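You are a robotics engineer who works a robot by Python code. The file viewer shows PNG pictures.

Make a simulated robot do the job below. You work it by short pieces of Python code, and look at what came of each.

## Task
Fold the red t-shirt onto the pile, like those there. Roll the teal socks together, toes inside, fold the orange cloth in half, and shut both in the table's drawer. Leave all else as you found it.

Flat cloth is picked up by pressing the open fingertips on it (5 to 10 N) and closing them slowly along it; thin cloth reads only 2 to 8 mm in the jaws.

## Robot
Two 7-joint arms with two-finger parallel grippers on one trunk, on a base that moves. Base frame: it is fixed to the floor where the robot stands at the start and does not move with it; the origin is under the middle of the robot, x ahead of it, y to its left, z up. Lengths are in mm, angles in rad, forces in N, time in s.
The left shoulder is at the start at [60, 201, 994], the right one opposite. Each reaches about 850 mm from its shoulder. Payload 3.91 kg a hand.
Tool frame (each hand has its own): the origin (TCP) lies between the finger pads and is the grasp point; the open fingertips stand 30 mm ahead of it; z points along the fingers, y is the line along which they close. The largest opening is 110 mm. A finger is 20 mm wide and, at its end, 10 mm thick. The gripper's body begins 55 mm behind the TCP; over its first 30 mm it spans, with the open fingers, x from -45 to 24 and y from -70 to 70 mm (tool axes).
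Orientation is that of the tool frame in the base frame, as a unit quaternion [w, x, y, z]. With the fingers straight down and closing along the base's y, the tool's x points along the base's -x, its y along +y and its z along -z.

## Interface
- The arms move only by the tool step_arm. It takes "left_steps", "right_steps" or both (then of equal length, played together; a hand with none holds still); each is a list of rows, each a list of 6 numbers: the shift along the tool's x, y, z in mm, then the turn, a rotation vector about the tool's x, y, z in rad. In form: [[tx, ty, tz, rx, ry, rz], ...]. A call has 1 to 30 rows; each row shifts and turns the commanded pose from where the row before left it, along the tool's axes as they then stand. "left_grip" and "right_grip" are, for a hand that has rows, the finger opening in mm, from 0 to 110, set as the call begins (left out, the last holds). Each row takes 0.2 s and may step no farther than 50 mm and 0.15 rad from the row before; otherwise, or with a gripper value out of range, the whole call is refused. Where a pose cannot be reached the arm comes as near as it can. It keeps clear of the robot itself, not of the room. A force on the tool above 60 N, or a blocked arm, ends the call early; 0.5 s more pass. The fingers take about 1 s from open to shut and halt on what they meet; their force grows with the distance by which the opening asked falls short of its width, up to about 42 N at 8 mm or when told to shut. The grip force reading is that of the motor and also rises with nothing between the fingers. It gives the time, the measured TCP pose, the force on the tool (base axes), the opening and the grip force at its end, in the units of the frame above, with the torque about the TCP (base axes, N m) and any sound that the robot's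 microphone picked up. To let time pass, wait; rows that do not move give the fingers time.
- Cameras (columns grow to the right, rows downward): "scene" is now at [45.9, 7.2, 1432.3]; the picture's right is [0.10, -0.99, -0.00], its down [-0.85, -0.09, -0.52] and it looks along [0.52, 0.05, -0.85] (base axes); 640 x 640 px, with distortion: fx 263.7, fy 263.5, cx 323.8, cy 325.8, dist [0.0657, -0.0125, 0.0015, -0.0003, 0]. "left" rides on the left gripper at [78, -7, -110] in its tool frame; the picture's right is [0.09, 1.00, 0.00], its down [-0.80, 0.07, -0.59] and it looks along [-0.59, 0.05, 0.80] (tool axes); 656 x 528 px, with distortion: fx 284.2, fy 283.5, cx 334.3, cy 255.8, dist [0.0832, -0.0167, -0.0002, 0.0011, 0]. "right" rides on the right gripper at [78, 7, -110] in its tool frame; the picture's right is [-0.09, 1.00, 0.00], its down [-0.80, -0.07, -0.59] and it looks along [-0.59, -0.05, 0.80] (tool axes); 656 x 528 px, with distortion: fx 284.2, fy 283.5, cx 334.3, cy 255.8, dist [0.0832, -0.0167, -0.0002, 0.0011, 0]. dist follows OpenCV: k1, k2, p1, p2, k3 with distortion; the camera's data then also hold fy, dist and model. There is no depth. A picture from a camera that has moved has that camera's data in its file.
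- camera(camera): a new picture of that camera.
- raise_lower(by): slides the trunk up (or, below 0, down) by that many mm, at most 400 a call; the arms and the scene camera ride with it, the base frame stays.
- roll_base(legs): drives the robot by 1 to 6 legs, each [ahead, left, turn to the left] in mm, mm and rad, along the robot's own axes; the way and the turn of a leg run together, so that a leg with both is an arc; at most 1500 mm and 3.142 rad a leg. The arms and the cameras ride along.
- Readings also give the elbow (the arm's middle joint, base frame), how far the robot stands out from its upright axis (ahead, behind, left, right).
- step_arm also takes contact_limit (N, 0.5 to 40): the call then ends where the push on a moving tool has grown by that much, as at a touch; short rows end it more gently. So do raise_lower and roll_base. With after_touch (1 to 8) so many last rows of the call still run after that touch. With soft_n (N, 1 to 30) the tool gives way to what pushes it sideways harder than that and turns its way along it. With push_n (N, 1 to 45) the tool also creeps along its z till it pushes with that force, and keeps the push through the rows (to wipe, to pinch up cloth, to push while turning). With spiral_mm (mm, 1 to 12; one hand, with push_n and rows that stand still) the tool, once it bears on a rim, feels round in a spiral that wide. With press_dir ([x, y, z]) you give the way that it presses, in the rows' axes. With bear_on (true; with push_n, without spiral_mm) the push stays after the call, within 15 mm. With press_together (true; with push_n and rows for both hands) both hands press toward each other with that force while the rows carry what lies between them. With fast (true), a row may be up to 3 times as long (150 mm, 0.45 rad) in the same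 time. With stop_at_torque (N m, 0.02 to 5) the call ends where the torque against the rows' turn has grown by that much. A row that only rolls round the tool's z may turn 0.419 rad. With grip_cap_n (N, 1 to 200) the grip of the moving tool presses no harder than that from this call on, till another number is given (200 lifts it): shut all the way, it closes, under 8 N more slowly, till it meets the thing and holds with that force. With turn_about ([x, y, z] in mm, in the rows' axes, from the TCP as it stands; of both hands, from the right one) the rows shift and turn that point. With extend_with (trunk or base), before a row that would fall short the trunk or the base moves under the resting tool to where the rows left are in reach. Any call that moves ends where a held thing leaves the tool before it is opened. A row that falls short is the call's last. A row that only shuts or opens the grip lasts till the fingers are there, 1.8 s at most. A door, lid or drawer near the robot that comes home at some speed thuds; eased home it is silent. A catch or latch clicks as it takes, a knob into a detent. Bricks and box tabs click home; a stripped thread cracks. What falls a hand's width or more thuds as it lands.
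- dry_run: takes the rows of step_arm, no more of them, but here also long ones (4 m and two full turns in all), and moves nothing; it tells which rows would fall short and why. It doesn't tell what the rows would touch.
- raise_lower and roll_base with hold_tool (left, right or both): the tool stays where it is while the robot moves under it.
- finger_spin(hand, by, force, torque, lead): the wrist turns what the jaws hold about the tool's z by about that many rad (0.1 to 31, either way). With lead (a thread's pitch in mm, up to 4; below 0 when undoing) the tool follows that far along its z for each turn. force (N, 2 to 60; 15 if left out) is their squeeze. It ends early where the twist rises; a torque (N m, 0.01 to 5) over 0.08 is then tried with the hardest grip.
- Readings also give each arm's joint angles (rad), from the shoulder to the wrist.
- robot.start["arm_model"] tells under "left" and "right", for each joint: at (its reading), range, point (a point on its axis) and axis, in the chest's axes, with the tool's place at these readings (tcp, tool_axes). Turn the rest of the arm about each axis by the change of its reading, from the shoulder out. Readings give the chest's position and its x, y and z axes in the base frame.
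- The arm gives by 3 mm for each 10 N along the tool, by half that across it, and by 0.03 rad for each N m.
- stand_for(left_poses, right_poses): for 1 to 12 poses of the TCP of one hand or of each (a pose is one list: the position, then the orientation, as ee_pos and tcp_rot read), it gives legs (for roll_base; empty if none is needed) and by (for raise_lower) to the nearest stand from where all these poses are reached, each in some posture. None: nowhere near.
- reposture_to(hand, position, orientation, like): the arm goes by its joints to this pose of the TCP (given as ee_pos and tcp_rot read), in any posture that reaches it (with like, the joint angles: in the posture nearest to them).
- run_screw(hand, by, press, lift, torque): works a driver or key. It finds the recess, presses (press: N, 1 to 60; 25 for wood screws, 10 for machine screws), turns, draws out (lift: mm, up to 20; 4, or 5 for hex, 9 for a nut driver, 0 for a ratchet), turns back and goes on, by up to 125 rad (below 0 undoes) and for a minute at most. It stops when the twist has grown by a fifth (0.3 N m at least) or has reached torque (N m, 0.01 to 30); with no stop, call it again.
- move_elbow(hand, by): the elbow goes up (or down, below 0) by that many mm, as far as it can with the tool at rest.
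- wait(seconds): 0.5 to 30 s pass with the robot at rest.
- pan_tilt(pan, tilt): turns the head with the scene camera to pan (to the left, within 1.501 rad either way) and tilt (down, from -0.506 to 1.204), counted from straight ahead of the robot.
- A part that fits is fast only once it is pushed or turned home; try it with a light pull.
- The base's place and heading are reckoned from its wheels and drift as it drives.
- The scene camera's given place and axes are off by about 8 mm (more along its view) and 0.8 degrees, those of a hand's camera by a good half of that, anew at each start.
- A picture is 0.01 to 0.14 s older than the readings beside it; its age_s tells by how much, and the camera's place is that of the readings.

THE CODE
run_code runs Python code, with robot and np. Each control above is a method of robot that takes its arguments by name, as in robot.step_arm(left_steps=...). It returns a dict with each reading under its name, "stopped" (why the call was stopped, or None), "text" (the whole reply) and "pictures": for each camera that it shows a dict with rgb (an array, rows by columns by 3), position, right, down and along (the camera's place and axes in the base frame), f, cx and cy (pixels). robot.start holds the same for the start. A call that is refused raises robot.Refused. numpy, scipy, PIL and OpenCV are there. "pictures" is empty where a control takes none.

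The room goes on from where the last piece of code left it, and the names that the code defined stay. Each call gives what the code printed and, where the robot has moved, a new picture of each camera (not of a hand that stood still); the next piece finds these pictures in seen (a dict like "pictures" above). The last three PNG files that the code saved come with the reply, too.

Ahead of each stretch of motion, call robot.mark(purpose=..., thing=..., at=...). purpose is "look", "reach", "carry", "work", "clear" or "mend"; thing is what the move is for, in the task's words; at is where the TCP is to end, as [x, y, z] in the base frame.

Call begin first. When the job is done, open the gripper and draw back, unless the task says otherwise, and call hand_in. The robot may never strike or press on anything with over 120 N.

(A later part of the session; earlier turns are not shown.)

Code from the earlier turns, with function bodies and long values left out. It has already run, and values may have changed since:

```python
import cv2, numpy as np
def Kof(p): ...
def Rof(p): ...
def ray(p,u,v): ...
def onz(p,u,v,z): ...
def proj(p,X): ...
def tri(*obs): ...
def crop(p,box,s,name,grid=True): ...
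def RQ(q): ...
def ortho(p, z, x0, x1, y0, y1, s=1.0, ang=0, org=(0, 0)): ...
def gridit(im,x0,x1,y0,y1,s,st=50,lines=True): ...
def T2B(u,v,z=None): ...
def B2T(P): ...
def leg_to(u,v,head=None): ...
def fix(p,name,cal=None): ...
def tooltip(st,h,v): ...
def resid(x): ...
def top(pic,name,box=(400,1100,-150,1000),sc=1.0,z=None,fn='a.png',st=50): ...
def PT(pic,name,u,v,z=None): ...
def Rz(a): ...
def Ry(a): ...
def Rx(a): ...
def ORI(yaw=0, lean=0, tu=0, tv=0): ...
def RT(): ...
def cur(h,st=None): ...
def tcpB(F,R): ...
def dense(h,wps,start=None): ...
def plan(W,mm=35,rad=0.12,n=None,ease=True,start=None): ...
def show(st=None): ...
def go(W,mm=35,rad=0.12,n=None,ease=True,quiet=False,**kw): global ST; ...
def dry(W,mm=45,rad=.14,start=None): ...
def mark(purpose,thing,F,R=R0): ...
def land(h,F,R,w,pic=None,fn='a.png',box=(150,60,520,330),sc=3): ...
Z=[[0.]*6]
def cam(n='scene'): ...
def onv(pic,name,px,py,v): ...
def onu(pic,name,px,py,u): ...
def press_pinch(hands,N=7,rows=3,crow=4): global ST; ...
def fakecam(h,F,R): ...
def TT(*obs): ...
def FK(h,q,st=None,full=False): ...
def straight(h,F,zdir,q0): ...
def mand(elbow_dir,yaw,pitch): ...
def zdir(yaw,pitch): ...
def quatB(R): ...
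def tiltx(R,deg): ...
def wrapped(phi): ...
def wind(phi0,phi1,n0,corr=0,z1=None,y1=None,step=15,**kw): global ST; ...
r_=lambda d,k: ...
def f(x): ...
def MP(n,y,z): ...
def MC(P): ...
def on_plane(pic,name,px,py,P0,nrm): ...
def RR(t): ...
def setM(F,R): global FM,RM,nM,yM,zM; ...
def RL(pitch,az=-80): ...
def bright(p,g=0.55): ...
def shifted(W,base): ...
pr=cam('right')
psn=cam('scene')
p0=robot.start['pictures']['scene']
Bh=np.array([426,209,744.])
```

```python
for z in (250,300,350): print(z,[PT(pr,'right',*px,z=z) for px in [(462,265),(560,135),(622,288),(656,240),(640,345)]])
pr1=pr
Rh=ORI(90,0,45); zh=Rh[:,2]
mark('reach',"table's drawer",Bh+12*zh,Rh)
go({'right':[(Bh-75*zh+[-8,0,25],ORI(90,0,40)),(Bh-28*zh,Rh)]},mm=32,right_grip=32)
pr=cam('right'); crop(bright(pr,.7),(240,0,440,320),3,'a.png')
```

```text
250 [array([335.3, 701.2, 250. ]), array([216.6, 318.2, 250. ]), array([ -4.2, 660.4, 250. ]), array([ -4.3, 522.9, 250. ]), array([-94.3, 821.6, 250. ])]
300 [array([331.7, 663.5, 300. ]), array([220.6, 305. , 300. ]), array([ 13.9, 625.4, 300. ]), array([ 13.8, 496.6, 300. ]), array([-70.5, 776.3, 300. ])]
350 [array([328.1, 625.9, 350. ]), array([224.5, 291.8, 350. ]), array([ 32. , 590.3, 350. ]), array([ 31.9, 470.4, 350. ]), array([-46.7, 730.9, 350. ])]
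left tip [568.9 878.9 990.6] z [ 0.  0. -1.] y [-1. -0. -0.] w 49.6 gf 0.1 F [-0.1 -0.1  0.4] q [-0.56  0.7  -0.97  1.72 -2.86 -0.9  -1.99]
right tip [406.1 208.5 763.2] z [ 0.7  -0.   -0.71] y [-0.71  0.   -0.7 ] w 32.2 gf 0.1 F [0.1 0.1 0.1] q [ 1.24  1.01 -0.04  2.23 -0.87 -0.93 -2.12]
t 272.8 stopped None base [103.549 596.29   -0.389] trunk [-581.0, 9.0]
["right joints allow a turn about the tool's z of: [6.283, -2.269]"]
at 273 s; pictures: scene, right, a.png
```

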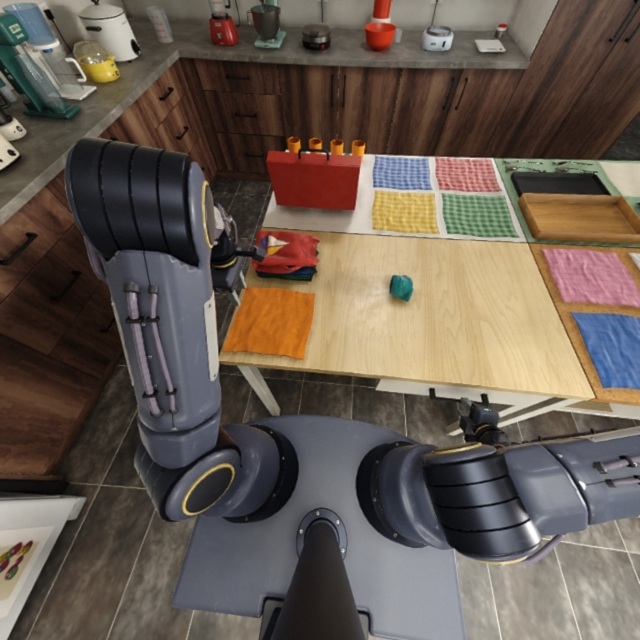

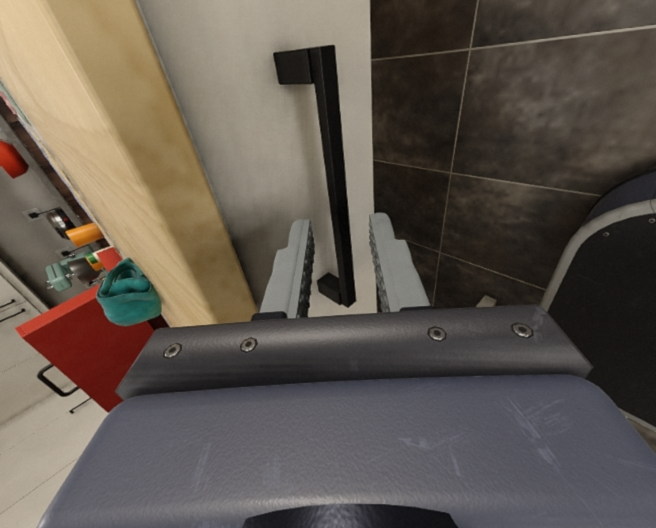

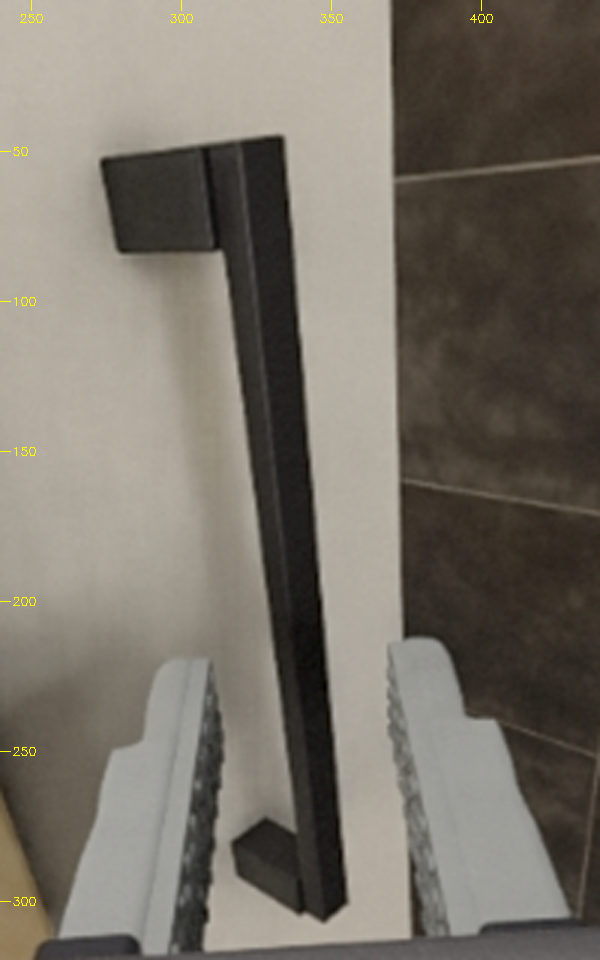

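```python
for nm,a,b in [('R root outer',(323,56.5),(273,52.3)),('R root inner',(325,74),(279,83.5)),('R end top front',(356.5,53),(319.5,46.5)),('R end bottom front',(360.5,52.3),(334,45)),('R bar rear top',(348,54.3),(306.5,48.3)),('L root',(338.5,216.5),(318,289)),('L end',(362,219.5),(348,306.5))]:
    print(nm,TT((pr1,'right',*a),(pr,'right',*b)))
```

```text
R root outer (array([456.9, 123.7, 751.7]), [0.1, 0.1])
R root inner (array([456.1, 137. , 752.2]), [0.1, 0.1])
R end top front (array([422.2, 123.4, 750.9]), [0.1, 0.1])
R end bottom front (array([423.4, 123.6, 740.6]), [0.1, 0.1])
R bar rear top (array([430.4, 123.6, 751.6]), [0.2, 0.2])
L root (array([457. , 292.7, 750.1]), [0.9, 0.9])
L end (array([422.4, 291.3, 749.1]), [0.1, 0.1])
at 273 s; pictures: none, as the robot has not moved
```

```python
Bh=np.array([426.5,207.5,745.5]); G=Bh+14*zh
mark('reach',"table's drawer",G,Rh)
go({'right':[(G,Rh)]},mm=16,right_grip=26)
ST=robot.step_arm(right_steps=Z,right_grip=0); show()
if 7<ST['right_width']<16:
    mark('work',"table's drawer",G-[200,0,0],Rh)
    go({'right':[(G-[200,0,0],Rh)]},mm=17,soft_n=8)
```

```text
left tip [568.8 878.9 990.5] z [ 0.  0. -1.] y [-1. -0. -0.] w 49.6 gf 0.0 F [-0.3  0.1  0.3] q [-0.56  0.7  -0.97  1.72 -2.86 -0.9  -1.99]
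right tip [436.2 207.4 736.1] z [ 0.71  0.   -0.71] y [-0.71 -0.   -0.71] w 26.3 gf 0.0 F [ 0.3 -0.1 -0.1] q [ 1.18  1.09 -0.01  2.13 -0.8  -0.91 -2.12]
t 274.0 stopped None base [103.549 596.29   -0.389] trunk [-581.0, 9.0]
["right joints allow a turn about the tool's z of: [6.283, -2.269]"]
left tip [568.7 878.9 990.6] z [ 0.  0. -1.] y [-1. -0. -0.] w 49.6 gf 0.0 F [0.1 0.2 0.2] q [-0.56  0.7  -0.97  1.72 -2.86 -0.9  -1.99]
right tip [434.5 207.8 735.1] z [ 0.7   0.   -0.71] y [-0.71 -0.01 -0.7 ] w 12.2 gf 42.3 F [-2.3  0.3 -0.1] q [ 1.17  1.09 -0.01  2.13 -0.8  -0.91 -2.12]
t 274.7 stopped None base [103.549 596.29   -0.389] trunk [-581.0, 9.0]
["right joints allow a turn about the tool's z of: [6.283, -2.269]"]
left tip [569.  878.5 990.6] z [ 0.  0. -1.] y [-1. -0. -0.] w 49.6 gf 0.1 F [-0.1  0.2  0.3] q [-0.56  0.7  -0.97  1.72 -2.86 -0.9  -1.99]
right tip [238.8 205.3 735.4] z [ 0.71 -0.   -0.7 ] y [-0.7  -0.01 -0.71] w 12.6 gf 42.4 F [ 2.8 -9.2  0. ] q [ 1.59  1.15 -0.34  2.14 -1.38 -1.19 -2.13]
t 277.8 stopped None base [103.549 596.29   -0.389] trunk [-581.0, 9.0]
["right joints allow a turn about the tool's z of: [5.061, -0.873]"]
at 278 s; pictures: scene, right
```

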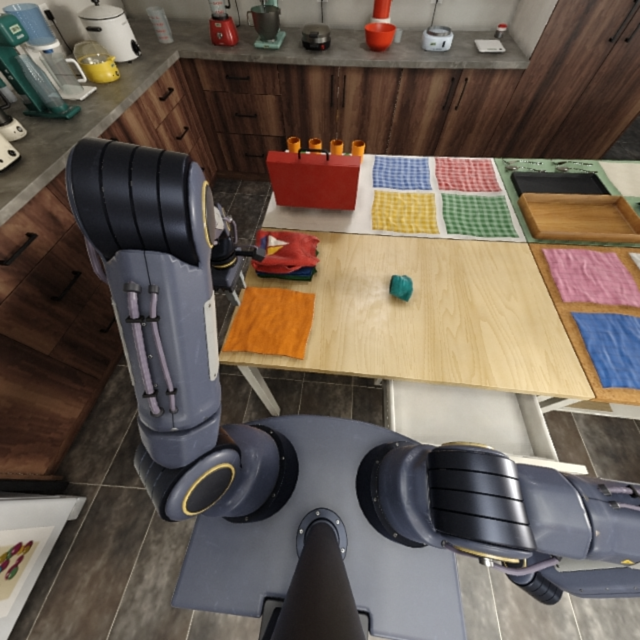

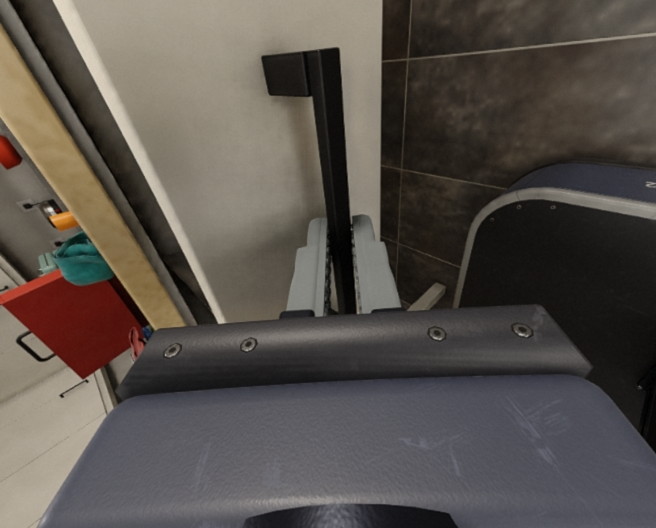

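```python
Fr,Rr=cur('right'); E=Fr+np.array([-110,-2.8,0])
dry({'right':[(E,Rr)]},mm=15)
mark('work',"table's drawer",E,Rr)
go({'right':[(E,Rr)]},mm=12,soft_n=6,contact_limit=12)
psn=cam('scene'); crop(psn,(360,350,640,520),4,'a.png')
```

```text
9 every row is in reach
left tip [568.7 878.9 990.6] z [ 0.  0. -1.] y [-1. -0. -0.] w 49.6 gf 0.1 F [-0.3 -0.   0.2] q [-0.56  0.7  -0.97  1.72 -2.86 -0.9  -1.99]
right tip [129.3 204.2 735.5] z [ 0.71  0.01 -0.7 ] y [-0.7  -0.01 -0.71] w 12.6 gf 42.1 F [ 3.2 -1.1  0.3] q [ 1.8   1.2  -0.51  1.95 -1.66 -1.32 -2.05]
t 282.6 stopped None base [103.549 596.29   -0.389] trunk [-581.0, 9.0]
["right joints allow a turn about the tool's z of: [5.061, -0.873]"]
at 283 s; pictures: scene, right, a.png
```

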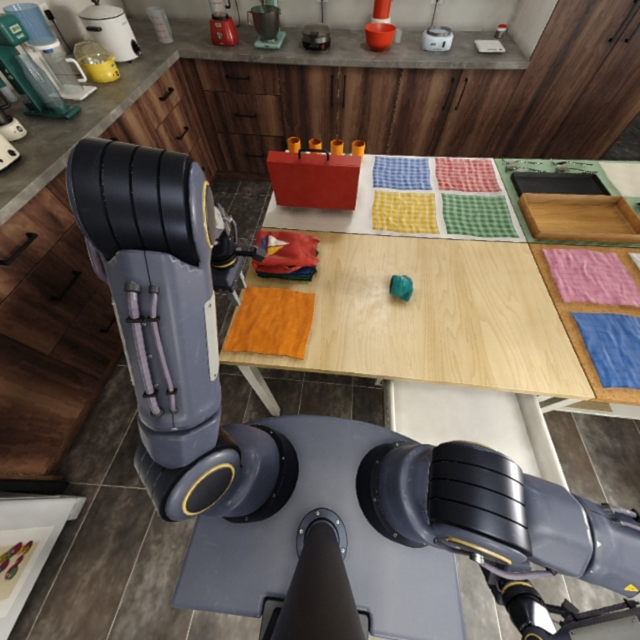

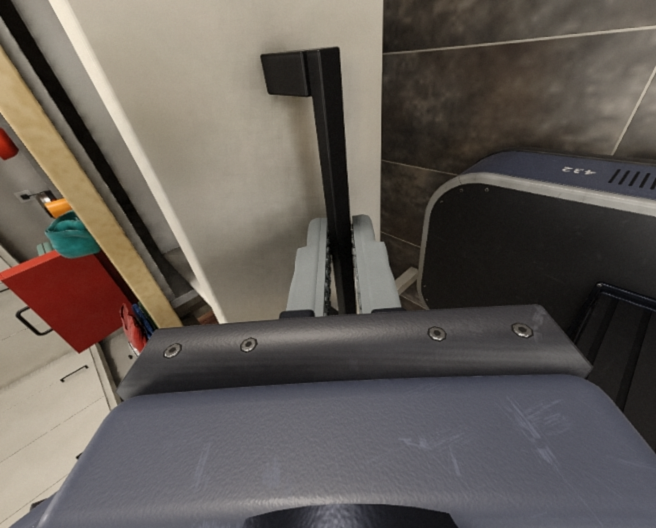

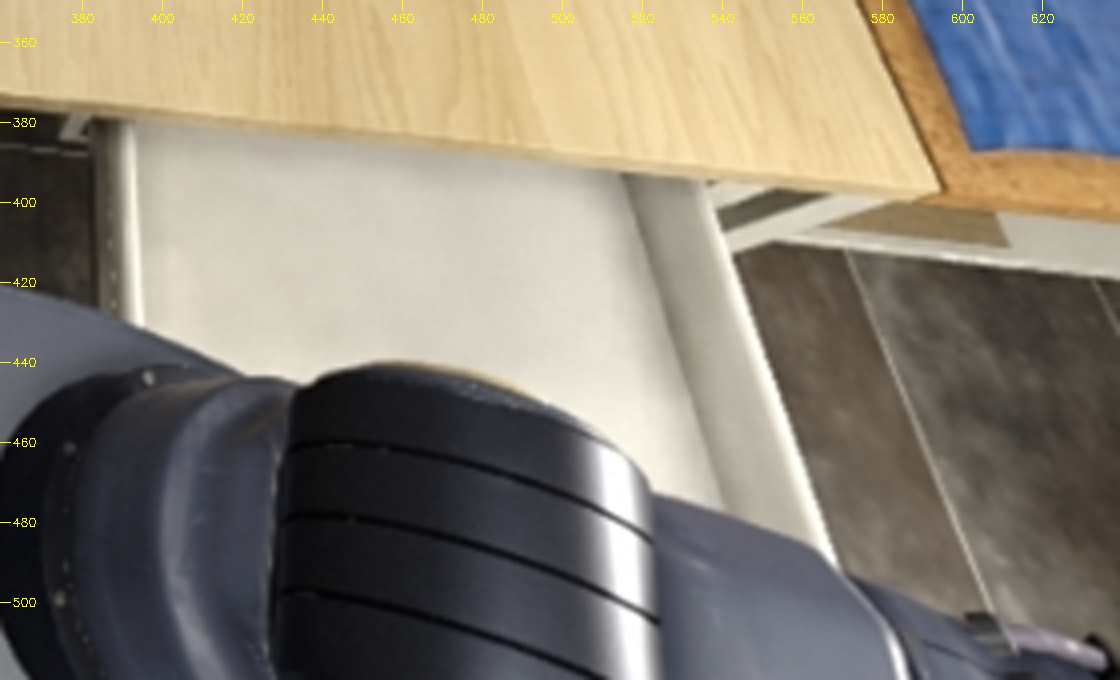

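```python
Fr,Rr=cur('right'); H_open=(Fr.copy(),Rr.copy())
W={'right':[(Fr-34*zh,Rr),((100,205,850),ORI(90,0,38)),((190,215,905),ORI(90,0,25)),((330,240,925),ORI(90,0,14))]}
dry({'right':W['right']+[((740,392,930),ORI(90,0,10)),((768,396,850),ORI(90,0,10))]})
```

```text
22 every row is in reach
at 283 s; pictures: scene
```

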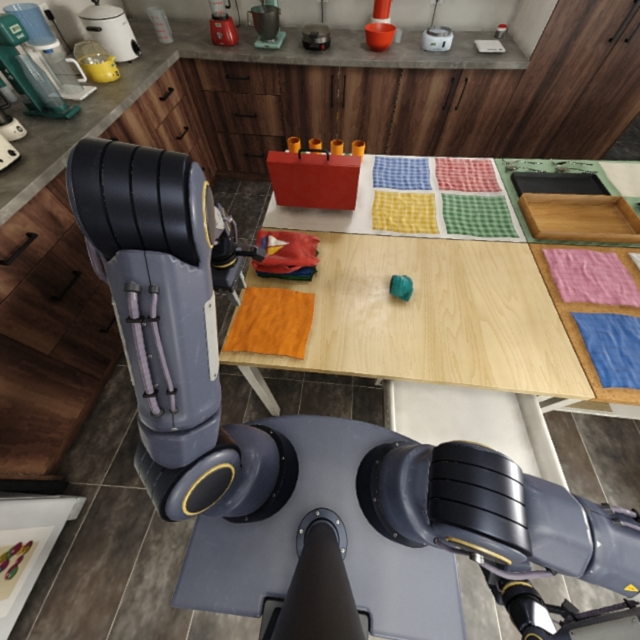

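```python
mark('clear',"table's drawer",*W['right'][0])
ST=robot.step_arm(right_steps=Z,right_grip=27)
W={'right':[(Fr-34*zh,Rr),((100,200,850),ORI(90,0,38)),((190,195,900),ORI(90,0,25)),((320,200,915),ORI(90,0,14))]}
mark('reach','teal socks',*W['right'][-1])
go(W,mm=38,rad=0.13)
pr=cam('right'); psn=cam('scene'); crop(psn,(360,350,640,520),4,'a.png'); crop(pr,(120,0,656,340),2,'b.png')
```

```text
left tip [569.1 879.3 990.3] z [ 0.  0. -1.] y [-1. -0. -0.] w 49.6 gf 0.0 F [-0.   0.1  0.3] q [-0.56  0.7  -0.97  1.72 -2.86 -0.9  -1.99]
right tip [321.5 202.2 915.2] z [ 0.24 -0.01 -0.97] y [-0.97 -0.01 -0.24] w 27.4 gf 0.1 F [ 0.1 -0.1 -0.4] q [ 0.32  0.14 -0.78  2.48 -2.28 -0.2  -0.36]
t 286.2 stopped None base [103.549 596.29   -0.389] trunk [-581.0, 9.0]
["right joints allow a turn about the tool's z of: [3.84, -3.142]"]
at 286 s; pictures: scene, right, a.png, b.png
```

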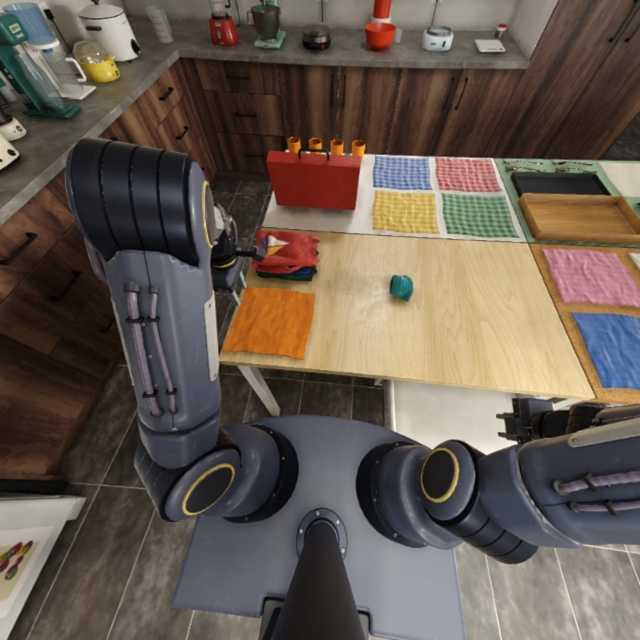

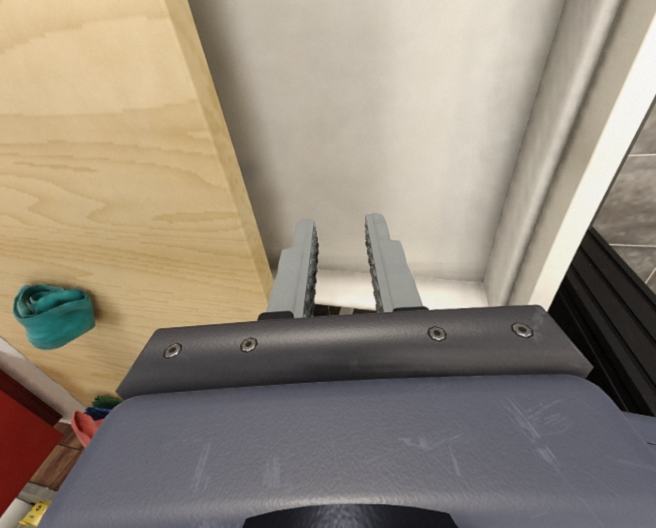

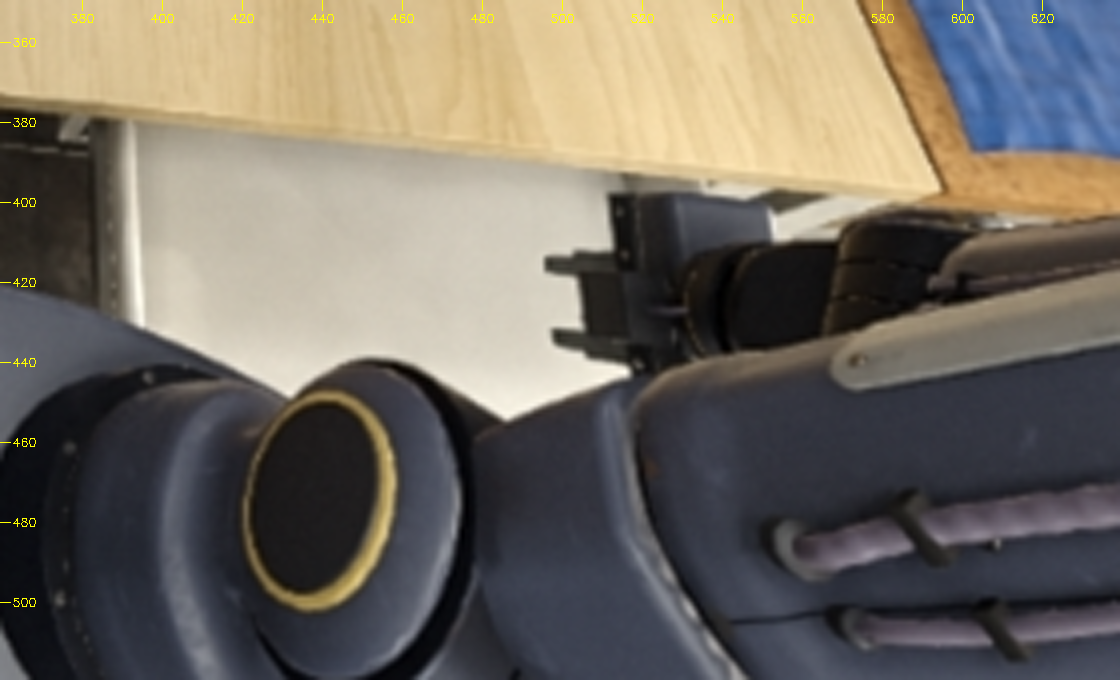

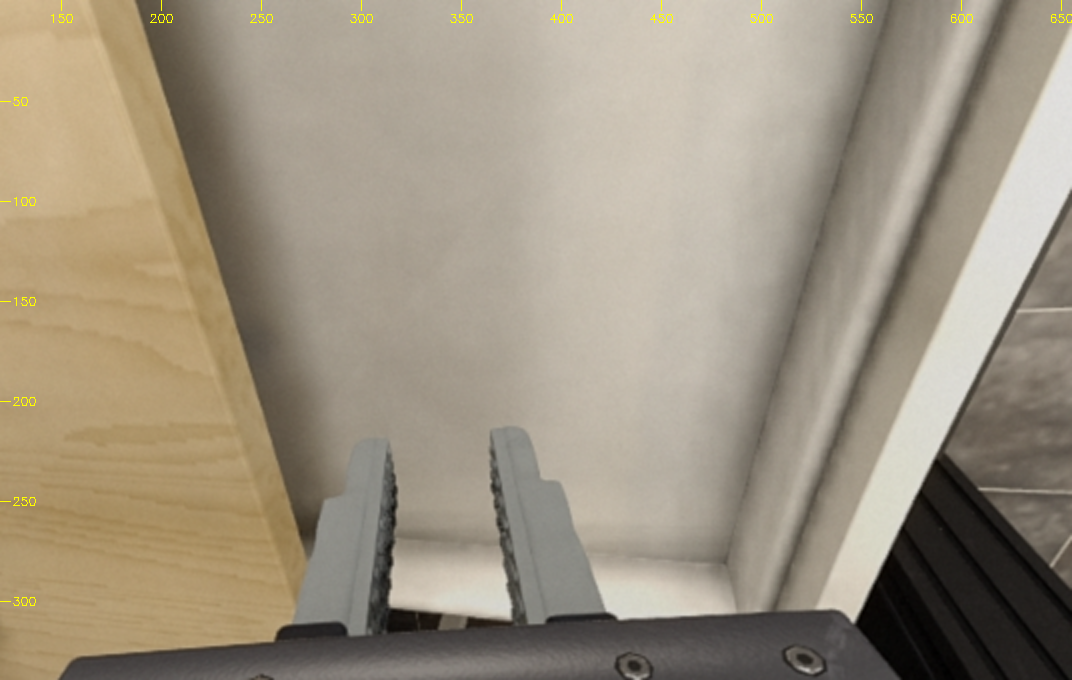

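```python
U=np.array([1.,0,0]); V=np.array([0,1.,0])
for px in [(632,140),(580,230)]: print('panel outer top',on_plane(pr,'right',*px,np.array([151,0,0.]),U).round(1))
for z in (800,810): print('panel inner top',z,PT(pr,'right',596,140,z=z))
for z in (740,750,760,770,780):
    print('wall top',z,'L(right cam)',PT(pr,'right',340,305,z=z),'L(scene)',PT(psn,'scene',391,400,z=z),'R(scene)',PT(psn,'scene',541,410,z=z),PT(psn,'scene',562,475,z=z),'front',PT(pr,'right',574,100,z=z),PT(pr,'right',585,100,z=z))
for z in (670,680,690,700):
    print('floor',z,'corner',PT(pr,'right',483,282,z=z),'L',PT(pr,'right',340,271,z=z),'front',PT(pr,'right',535,100,z=z),'R(scene)',PT(psn,'scene',516,396,z=z),PT(psn,'scene',537,465,z=z))
```

```text
panel outer top [151.  188.8 805.9]
panel outer top [151.  260.5 800.2]
panel inner top 800 [167.2 189.3 800. ]
panel inner top 810 [171.8 186.4 810. ]
wall top 740 L(right cam) [382.9 450.3 740. ] L(scene) [399.3 412.8 740. ] R(scene) [425.5 -29.9 740. ] [257.1 -28.4 740. ] front [165.8 174.5 740. ] [158.4 175.1 740. ]
wall top 750 L(right cam) [379.7 439.6 750. ] L(scene) [396.3 415.1 750. ] R(scene) [422.2 -22.3 750. ] [255.9 -20.8 750. ] front [169.6 172.6 750. ] [162.4 173.2 750. ]
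wall top 760 L(right cam) [376.6 428.8 760. ] L(scene) [393.3 417.4 760. ] R(scene) [418.9 -14.7 760. ] [254.6 -13.3 760. ] front [173.4 170.7 760. ] [166.5 171.4 760. ]
wall top 770 L(right cam) [373.4 418.1 770. ] L(scene) [390.3 419.7 770. ] R(scene) [415.6  -7.1 770. ] [253.3  -5.7 770. ] front [177.2 168.9 770. ] [170.5 169.5 770. ]
wall top 780 L(right cam) [370.2 407.4 780. ] L(scene) [387.3 421.9 780. ] R(scene) [412.3   0.5 780. ] [252.    1.9 780. ] front [181. 167. 780.] [174.6 167.6 780. ]
floor 670 corner [169.1 433.6 670. ] L [398.2 437.6 670. ] front [172.6 184.5 670. ] R(scene) [485.9 -17.4 670. ] [282.8 -20.2 670. ]
floor 680 corner [172.1 425.3 680. ] L [395.2 429.2 680. ] front [175.6 182.7 680. ] R(scene) [482.2 -10.5 680. ] [281.4 -13.4 680. ]
floor 690 corner [175.1 417.  690. ] L [392.2 420.8 690. ] front [178.5 180.9 690. ] R(scene) [478.4  -3.7 690. ] [279.9  -6.5 690. ]
floor 700 corner [178.2 408.7 700. ] L [389.2 412.4 700. ] front [181.4 179.1 700. ] R(scene) [474.7   3.2 700. ] [278.4   0.4 700. ]
at 286 s; pictures: none, as the robot has not moved
```

```python
W={'right':[((540,310,945),ORI(90,0,12)),((752,400,925),ORI(90,0,10))]}
dry(W)
mark('reach','teal socks',(768,398,850),ORI(90,0,10))
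go(W,mm=42,right_grip=108)
pr=cam('right'); top(pr,'right',(680,880,320,500),4,z=865,fn='a.png',st=20); crop(pr,(220,60,470,260),4,'b.png')
```

```text
12 every row is in reach
left tip [569.  880.2 990.2] z [ 0.  0. -1.] y [-1. -0. -0.] w 49.6 gf 0.1 F [-0.1 -0.1  0.4] q [-0.56  0.69 -0.97  1.73 -2.86 -0.9  -1.99]
right tip [751.7 399.6 925.4] z [ 0.17 -0.   -0.99] y [-0.99  0.   -0.17] w 107.7 gf 0.0 F [ 0.3 -0.1 -0.1] q [-0.49  1.23 -1.05  1.15 -2.38 -0.96  1.18]
t 289.7 stopped None base [103.549 596.29   -0.389] trunk [-581.0, 9.0]
["right joints allow a turn about the tool's z of: [1.92, -4.363]"]
at 290 s; pictures: scene, right, a.png, b.png
```

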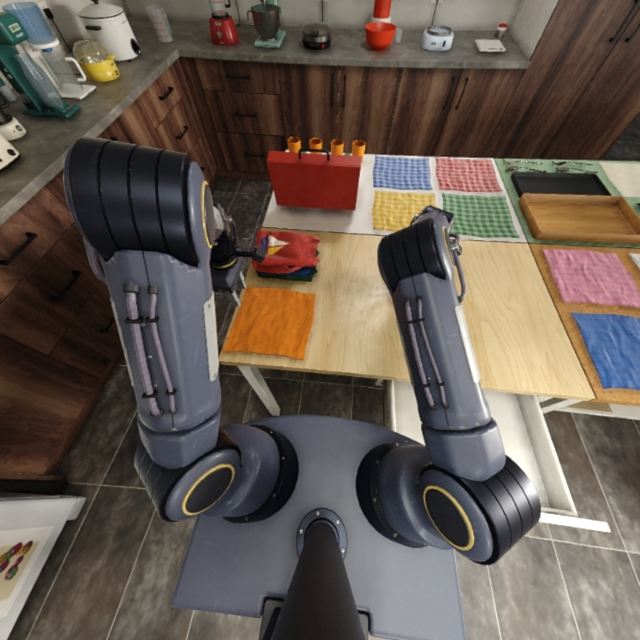

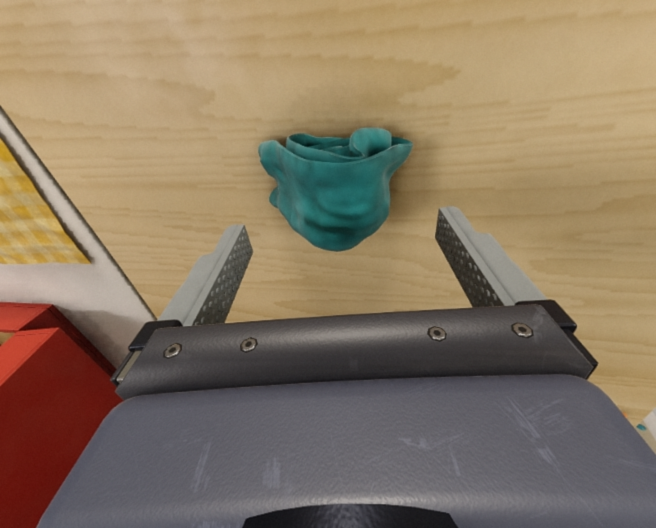

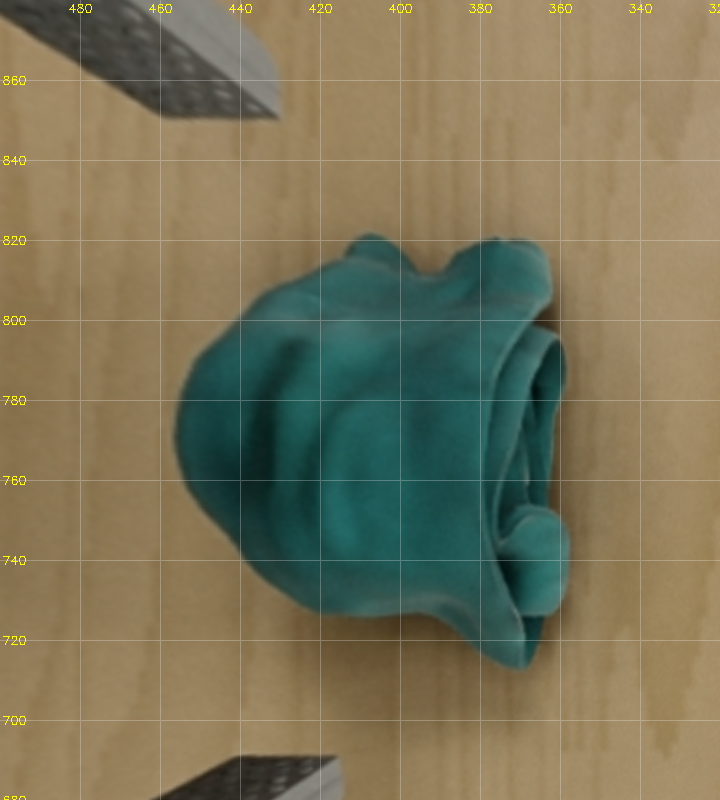

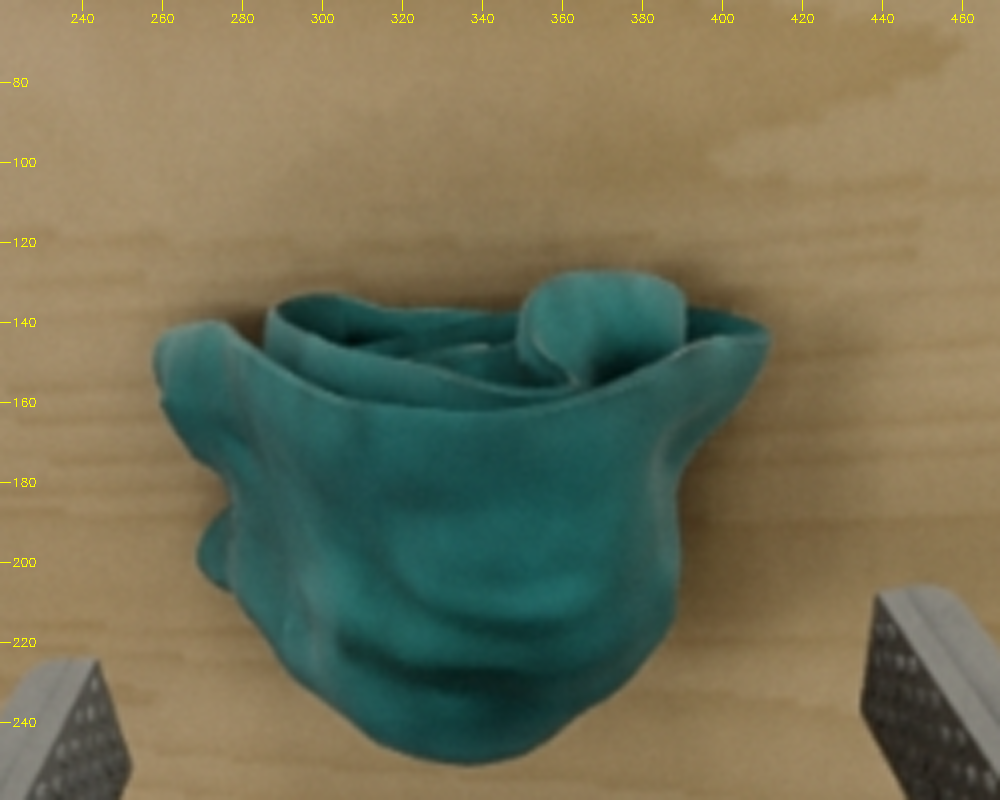

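```python
Rg=ORI(90)
W={'right':[((771,397,890),ORI(90,0,3)),((774,396,844),Rg)]}
mark('reach','teal socks',*W['right'][-1])
go(W,mm=22)
go({'right':[((765,396,844),Rg)]},n=7,ease=False,right_grip=34,grip_cap_n=7)
ST=robot.wait(seconds=1.0); show()
pr=cam('right'); crop(pr,(220,100,470,330),4,'b.png')
```

```text
left tip [569.  880.1 990.3] z [ 0.  0. -1.] y [-1. -0. -0.] w 49.6 gf 0.0 F [0.4 0.2 0.5] q [-0.56  0.69 -0.97  1.73 -2.86 -0.89 -1.99]
right tip [774.7 396.3 843.9] z [-0.  0. -1.] y [-1. -0.  0.] w 107.7 gf 0.2 F [0.  0.  0.3] q [-0.25  1.48 -1.04  0.7  -2.4  -1.2   1.33]
t 291.3 stopped None base [103.549 596.29   -0.389] trunk [-581.0, 9.0]
["right joints allow a turn about the tool's z of: [1.745, -4.363]"]
left tip [569.  880.1 990.2] z [ 0.  0. -1.] y [-1. -0. -0.] w 49.6 gf 0.0 F [0.1 0.1 0.2] q [-0.56  0.69 -0.97  1.73 -2.86 -0.9  -1.99]
right tip [764.4 396.2 843.8] z [ 0.  0. -1.] y [-1. -0. -0.] w 77.0 gf 0.2 F [ 0.  -0.3  0. ] q [-0.29  1.46 -1.03  0.79 -2.39 -1.16  1.3 ]
t 293.7 stopped None base [103.549 596.29   -0.389] trunk [-581.0, 9.0]
["right joints allow a turn about the tool's z of: [1.745, -4.363]"]
left tip [569.  880.  990.2] z [ 0.  0. -1.] y [-1. -0. -0.] w 49.6 gf 0.3 F [0.1 0.3 0.3] q [-0.56  0.69 -0.97  1.73 -2.86 -0.9  -1.99]
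right tip [765.1 395.7 844. ] z [ 0.  0. -1.] y [-1. -0. -0.] w 59.2 gf 0.5 F [ 0.3  0.1 -0.2] q [-0.29  1.46 -1.03  0.78 -2.39 -1.16  1.3 ]
t 294.9 stopped None base [103.549 596.29   -0.389] trunk [-581.0, 9.0]
at 295 s; pictures: scene, right, b.png
```

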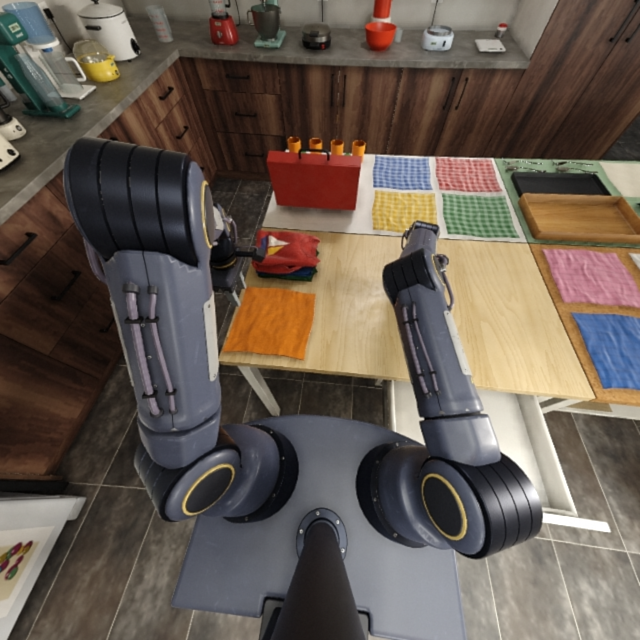

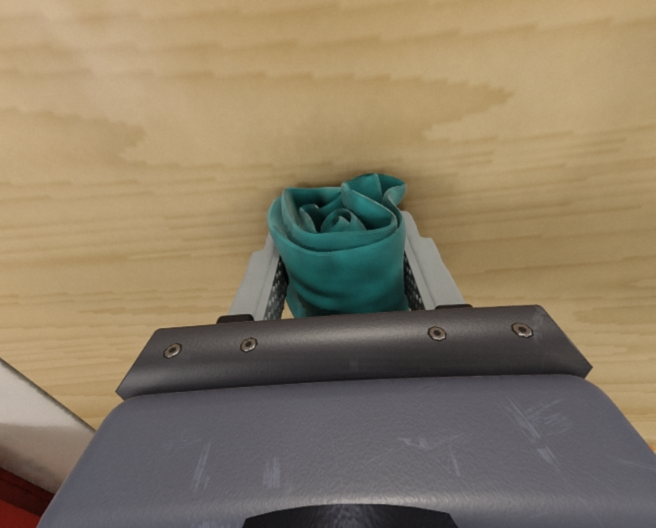

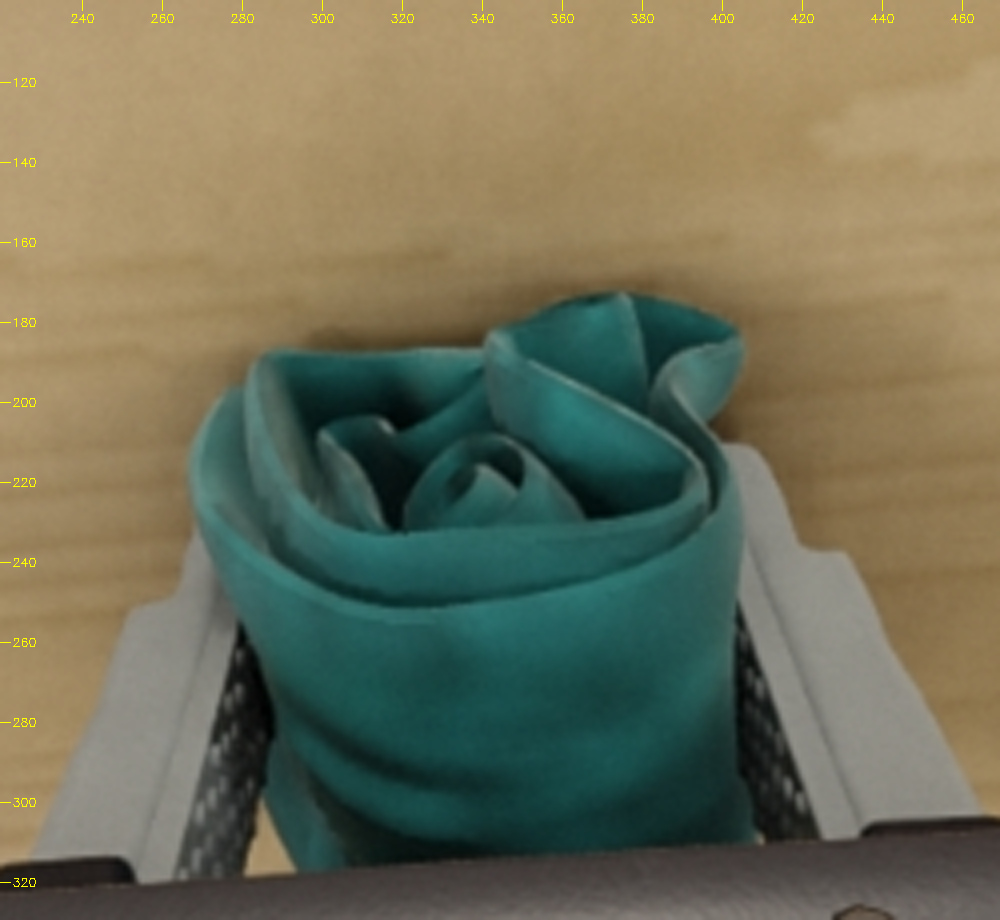

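```python
ST=robot.wait(seconds=1.0); show()
pr=cam('right'); crop(pr,(220,100,470,330),4,'b.png')
Wc={'right':[((755,390,915),ORI(90,0,0)),((560,270,945),ORI(90,0,0)),((330,110,915),ORI(90,0,-8)),((245,68,830),ORI(90,0,-22)),((232,62,765),ORI(90,0,-32))]}
dry({'right':Wc['right']+[((275,62,708),ORI(90,0,-35))]})
```

```text
left tip [569.  880.1 990.2] z [ 0.  0. -1.] y [-1. -0. -0.] w 49.6 gf 0.1 F [0.1 0.1 0.3] q [-0.56  0.69 -0.97  1.73 -2.86 -0.9  -1.99]
right tip [765.1 396.  844.3] z [-0. -0. -1.] y [-1. -0.  0.] w 41.8 gf 0.9 F [ 0.4 -0.1 -0.2] q [-0.28  1.47 -1.04  0.78 -2.39 -1.17  1.3 ]
t 296.2 stopped None base [103.549 596.29   -0.389] trunk [-581.0, 9.0]
21 every row is in reach
at 296 s; pictures: scene, right, b.png
```

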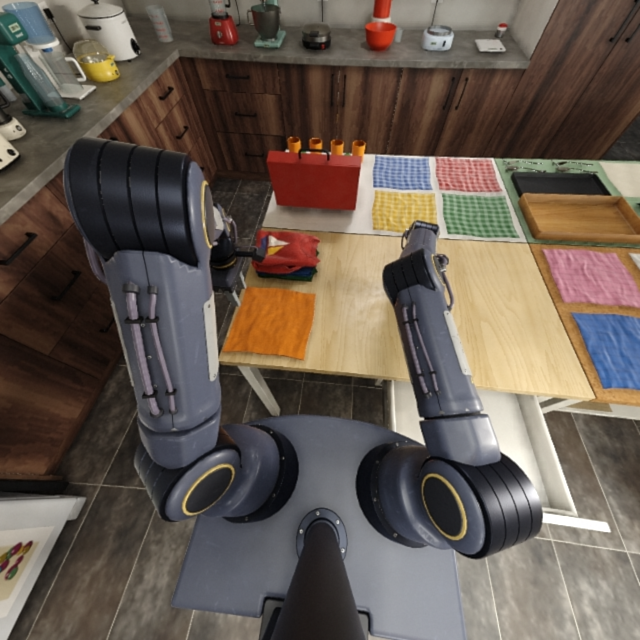

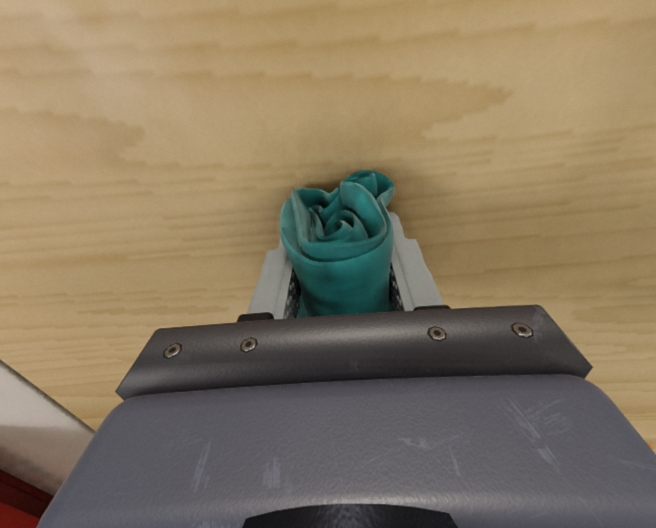

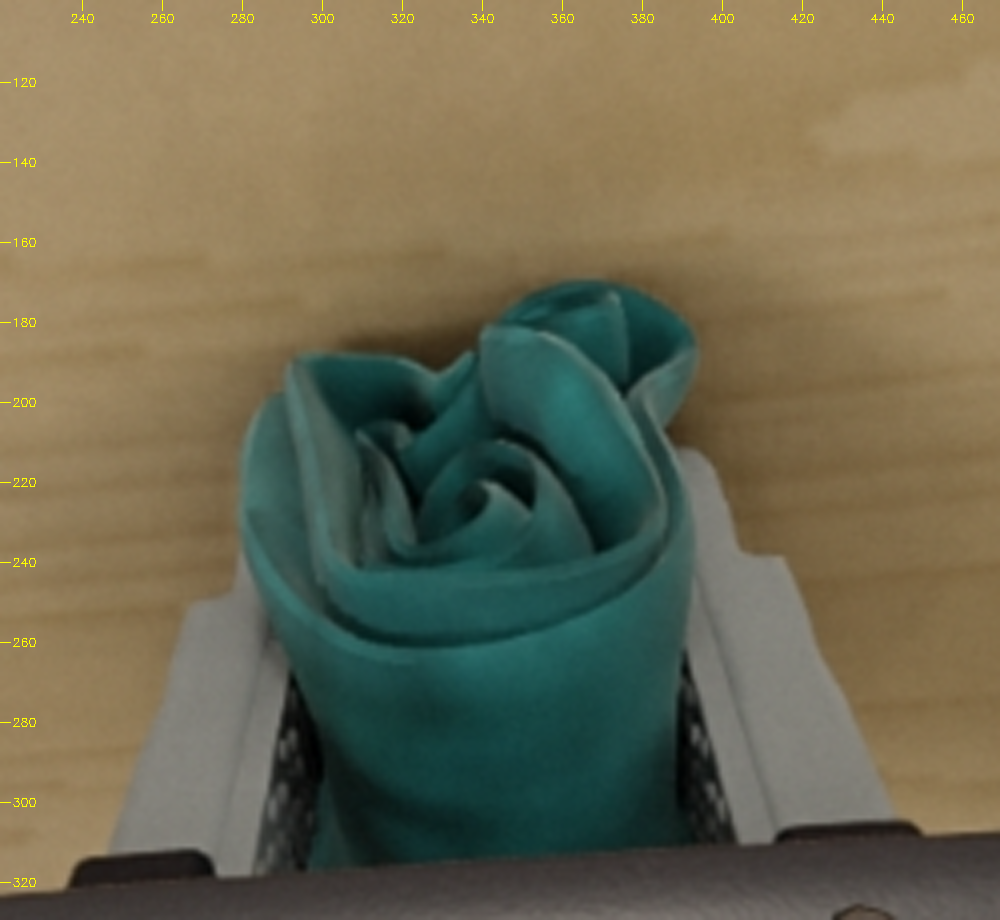

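```python
ST=robot.step_arm(right_steps=Z,right_grip=30,grip_cap_n=7); show()
mark('carry','teal socks',(275,62,708),ORI(90,0,-35))
go({'right':[((760,393,880),ORI(90)),((735,378,920),ORI(90))]},mm=18)
pr=cam('right'); crop(pr,(220,100,470,330),4,'b.png')
```

```text
left tip [569.  880.1 990.2] z [ 0.  0. -1.] y [-1. -0. -0.] w 49.6 gf 0.0 F [0.  0.  0.4] q [-0.56  0.69 -0.97  1.73 -2.86 -0.9  -1.99]
right tip [764.7 395.7 843.9] z [-0.  0. -1.] y [-1.  0.  0.] w 28.5 gf 1.9 F [ 0.2 -0.2  0.7] q [-0.28  1.46 -1.03  0.78 -2.39 -1.17  1.3 ]
t 297.8 stopped None base [103.549 596.29   -0.389] trunk [-581.0, 9.0]
["right joints allow a turn about the tool's z of: [1.745, -4.363]"]
left tip [569.  880.2 990.2] z [ 0.  0. -1.] y [-1. -0. -0.] w 49.6 gf 0.0 F [0.2 0.3 0.4] q [-0.56  0.69 -0.97  1.73 -2.86 -0.9  -1.99]
right tip [734.6 378.2 919.7] z [ 0. -0. -1.] y [-1. -0. -0.] w 28.1 gf 1.7 F [ 0.1  0.3 -0.5] q [-0.4   1.27 -1.06  1.02 -2.45 -1.18  1.21]
t 299.6 stopped None base [103.549 596.29   -0.389] trunk [-581.0, 9.0]
["right joints allow a turn about the tool's z of: [1.92, -4.363]"]
at 300 s; pictures: scene, right, b.png
```

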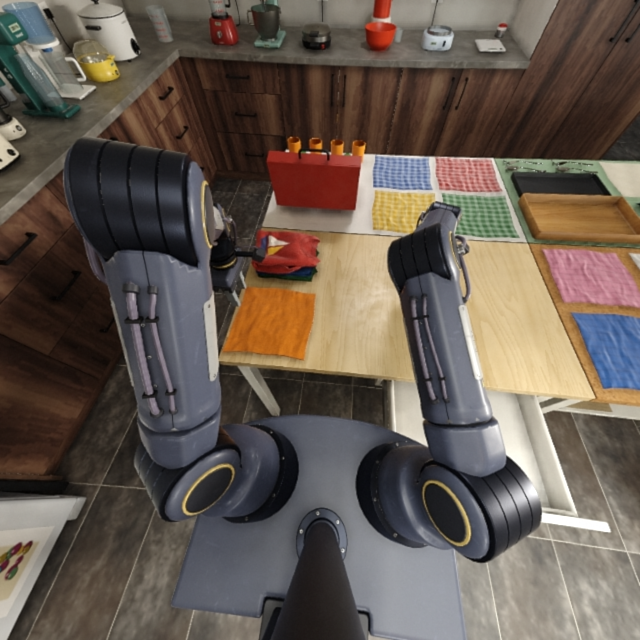

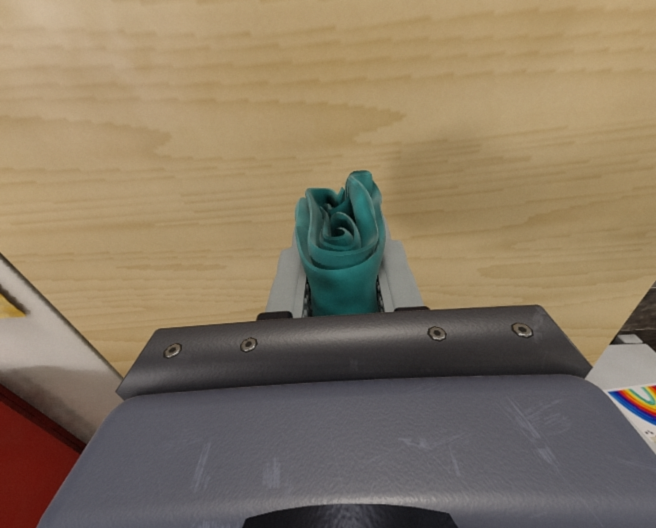

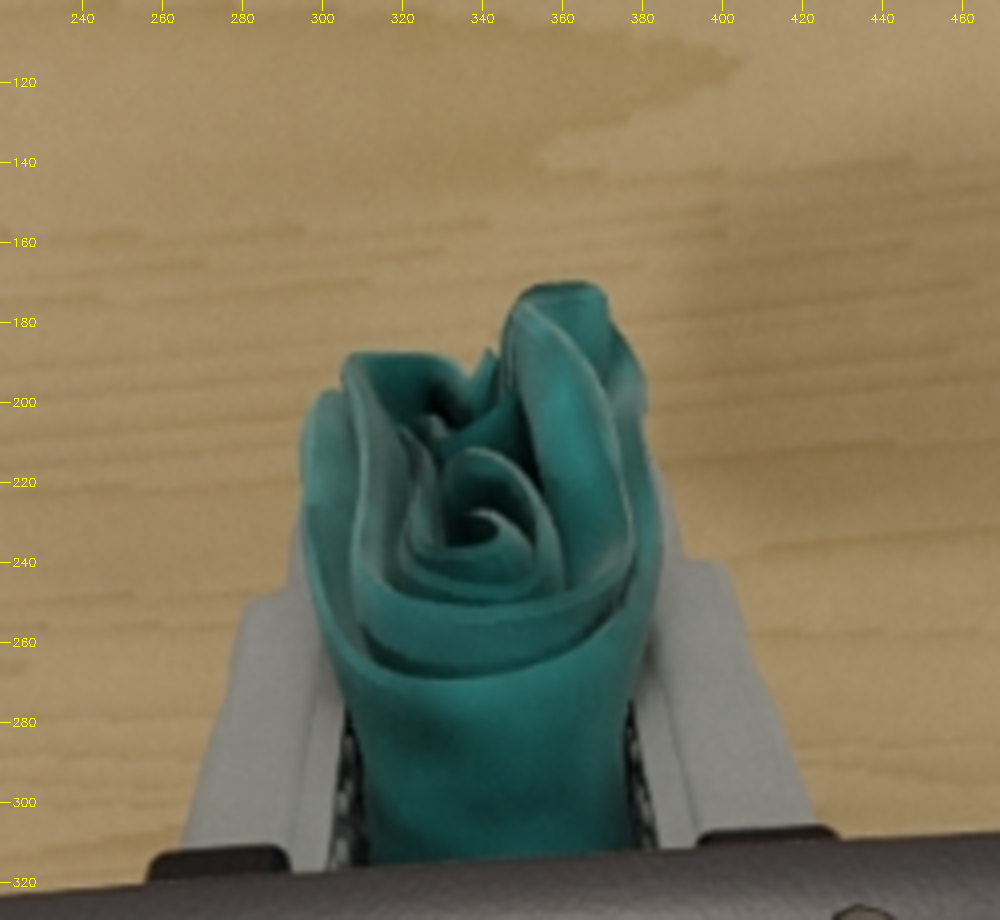

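```python
Wc={'right':[((560,265,935),ORI(90,0,0)),((345,115,895),ORI(90,0,-8)),((262,68,815),ORI(90,0,-22)),((250,64,745),ORI(90,0,-32))]}
dry({'right':Wc['right']+[((275,64,705),ORI(90,0,-35))]})
go(Wc,mm=32,rad=0.1)
pr2=cam('right'); crop(pr2,(120,0,656,340),2,'b.png')
psn=cam('scene'); crop(psn,(400,360,640,560),4,'a.png')
```

```text
18 every row is in reach
left tip [569.  879.1 990.4] z [ 0.  0. -1.] y [-1. -0. -0.] w 49.6 gf 0.0 F [-0.4  0.1  0.5] q [-0.56  0.7  -0.97  1.72 -2.86 -0.89 -1.99]
right tip [249.3  65.  743.5] z [-0.53  0.   -0.85] y [-0.85  0.    0.53] w 29.6 gf 0.8 F [ 0.2  0.2 -0.9] q [ 0.38  1.33 -1.08  1.68 -2.47 -0.66  0.2 ]
t 306.8 stopped None base [103.549 596.29   -0.389] trunk [-581.0, 9.0]
["right joints allow a turn about the tool's z of: [3.142, -3.491]"]
at 307 s; pictures: scene, right, b.png, a.png
```

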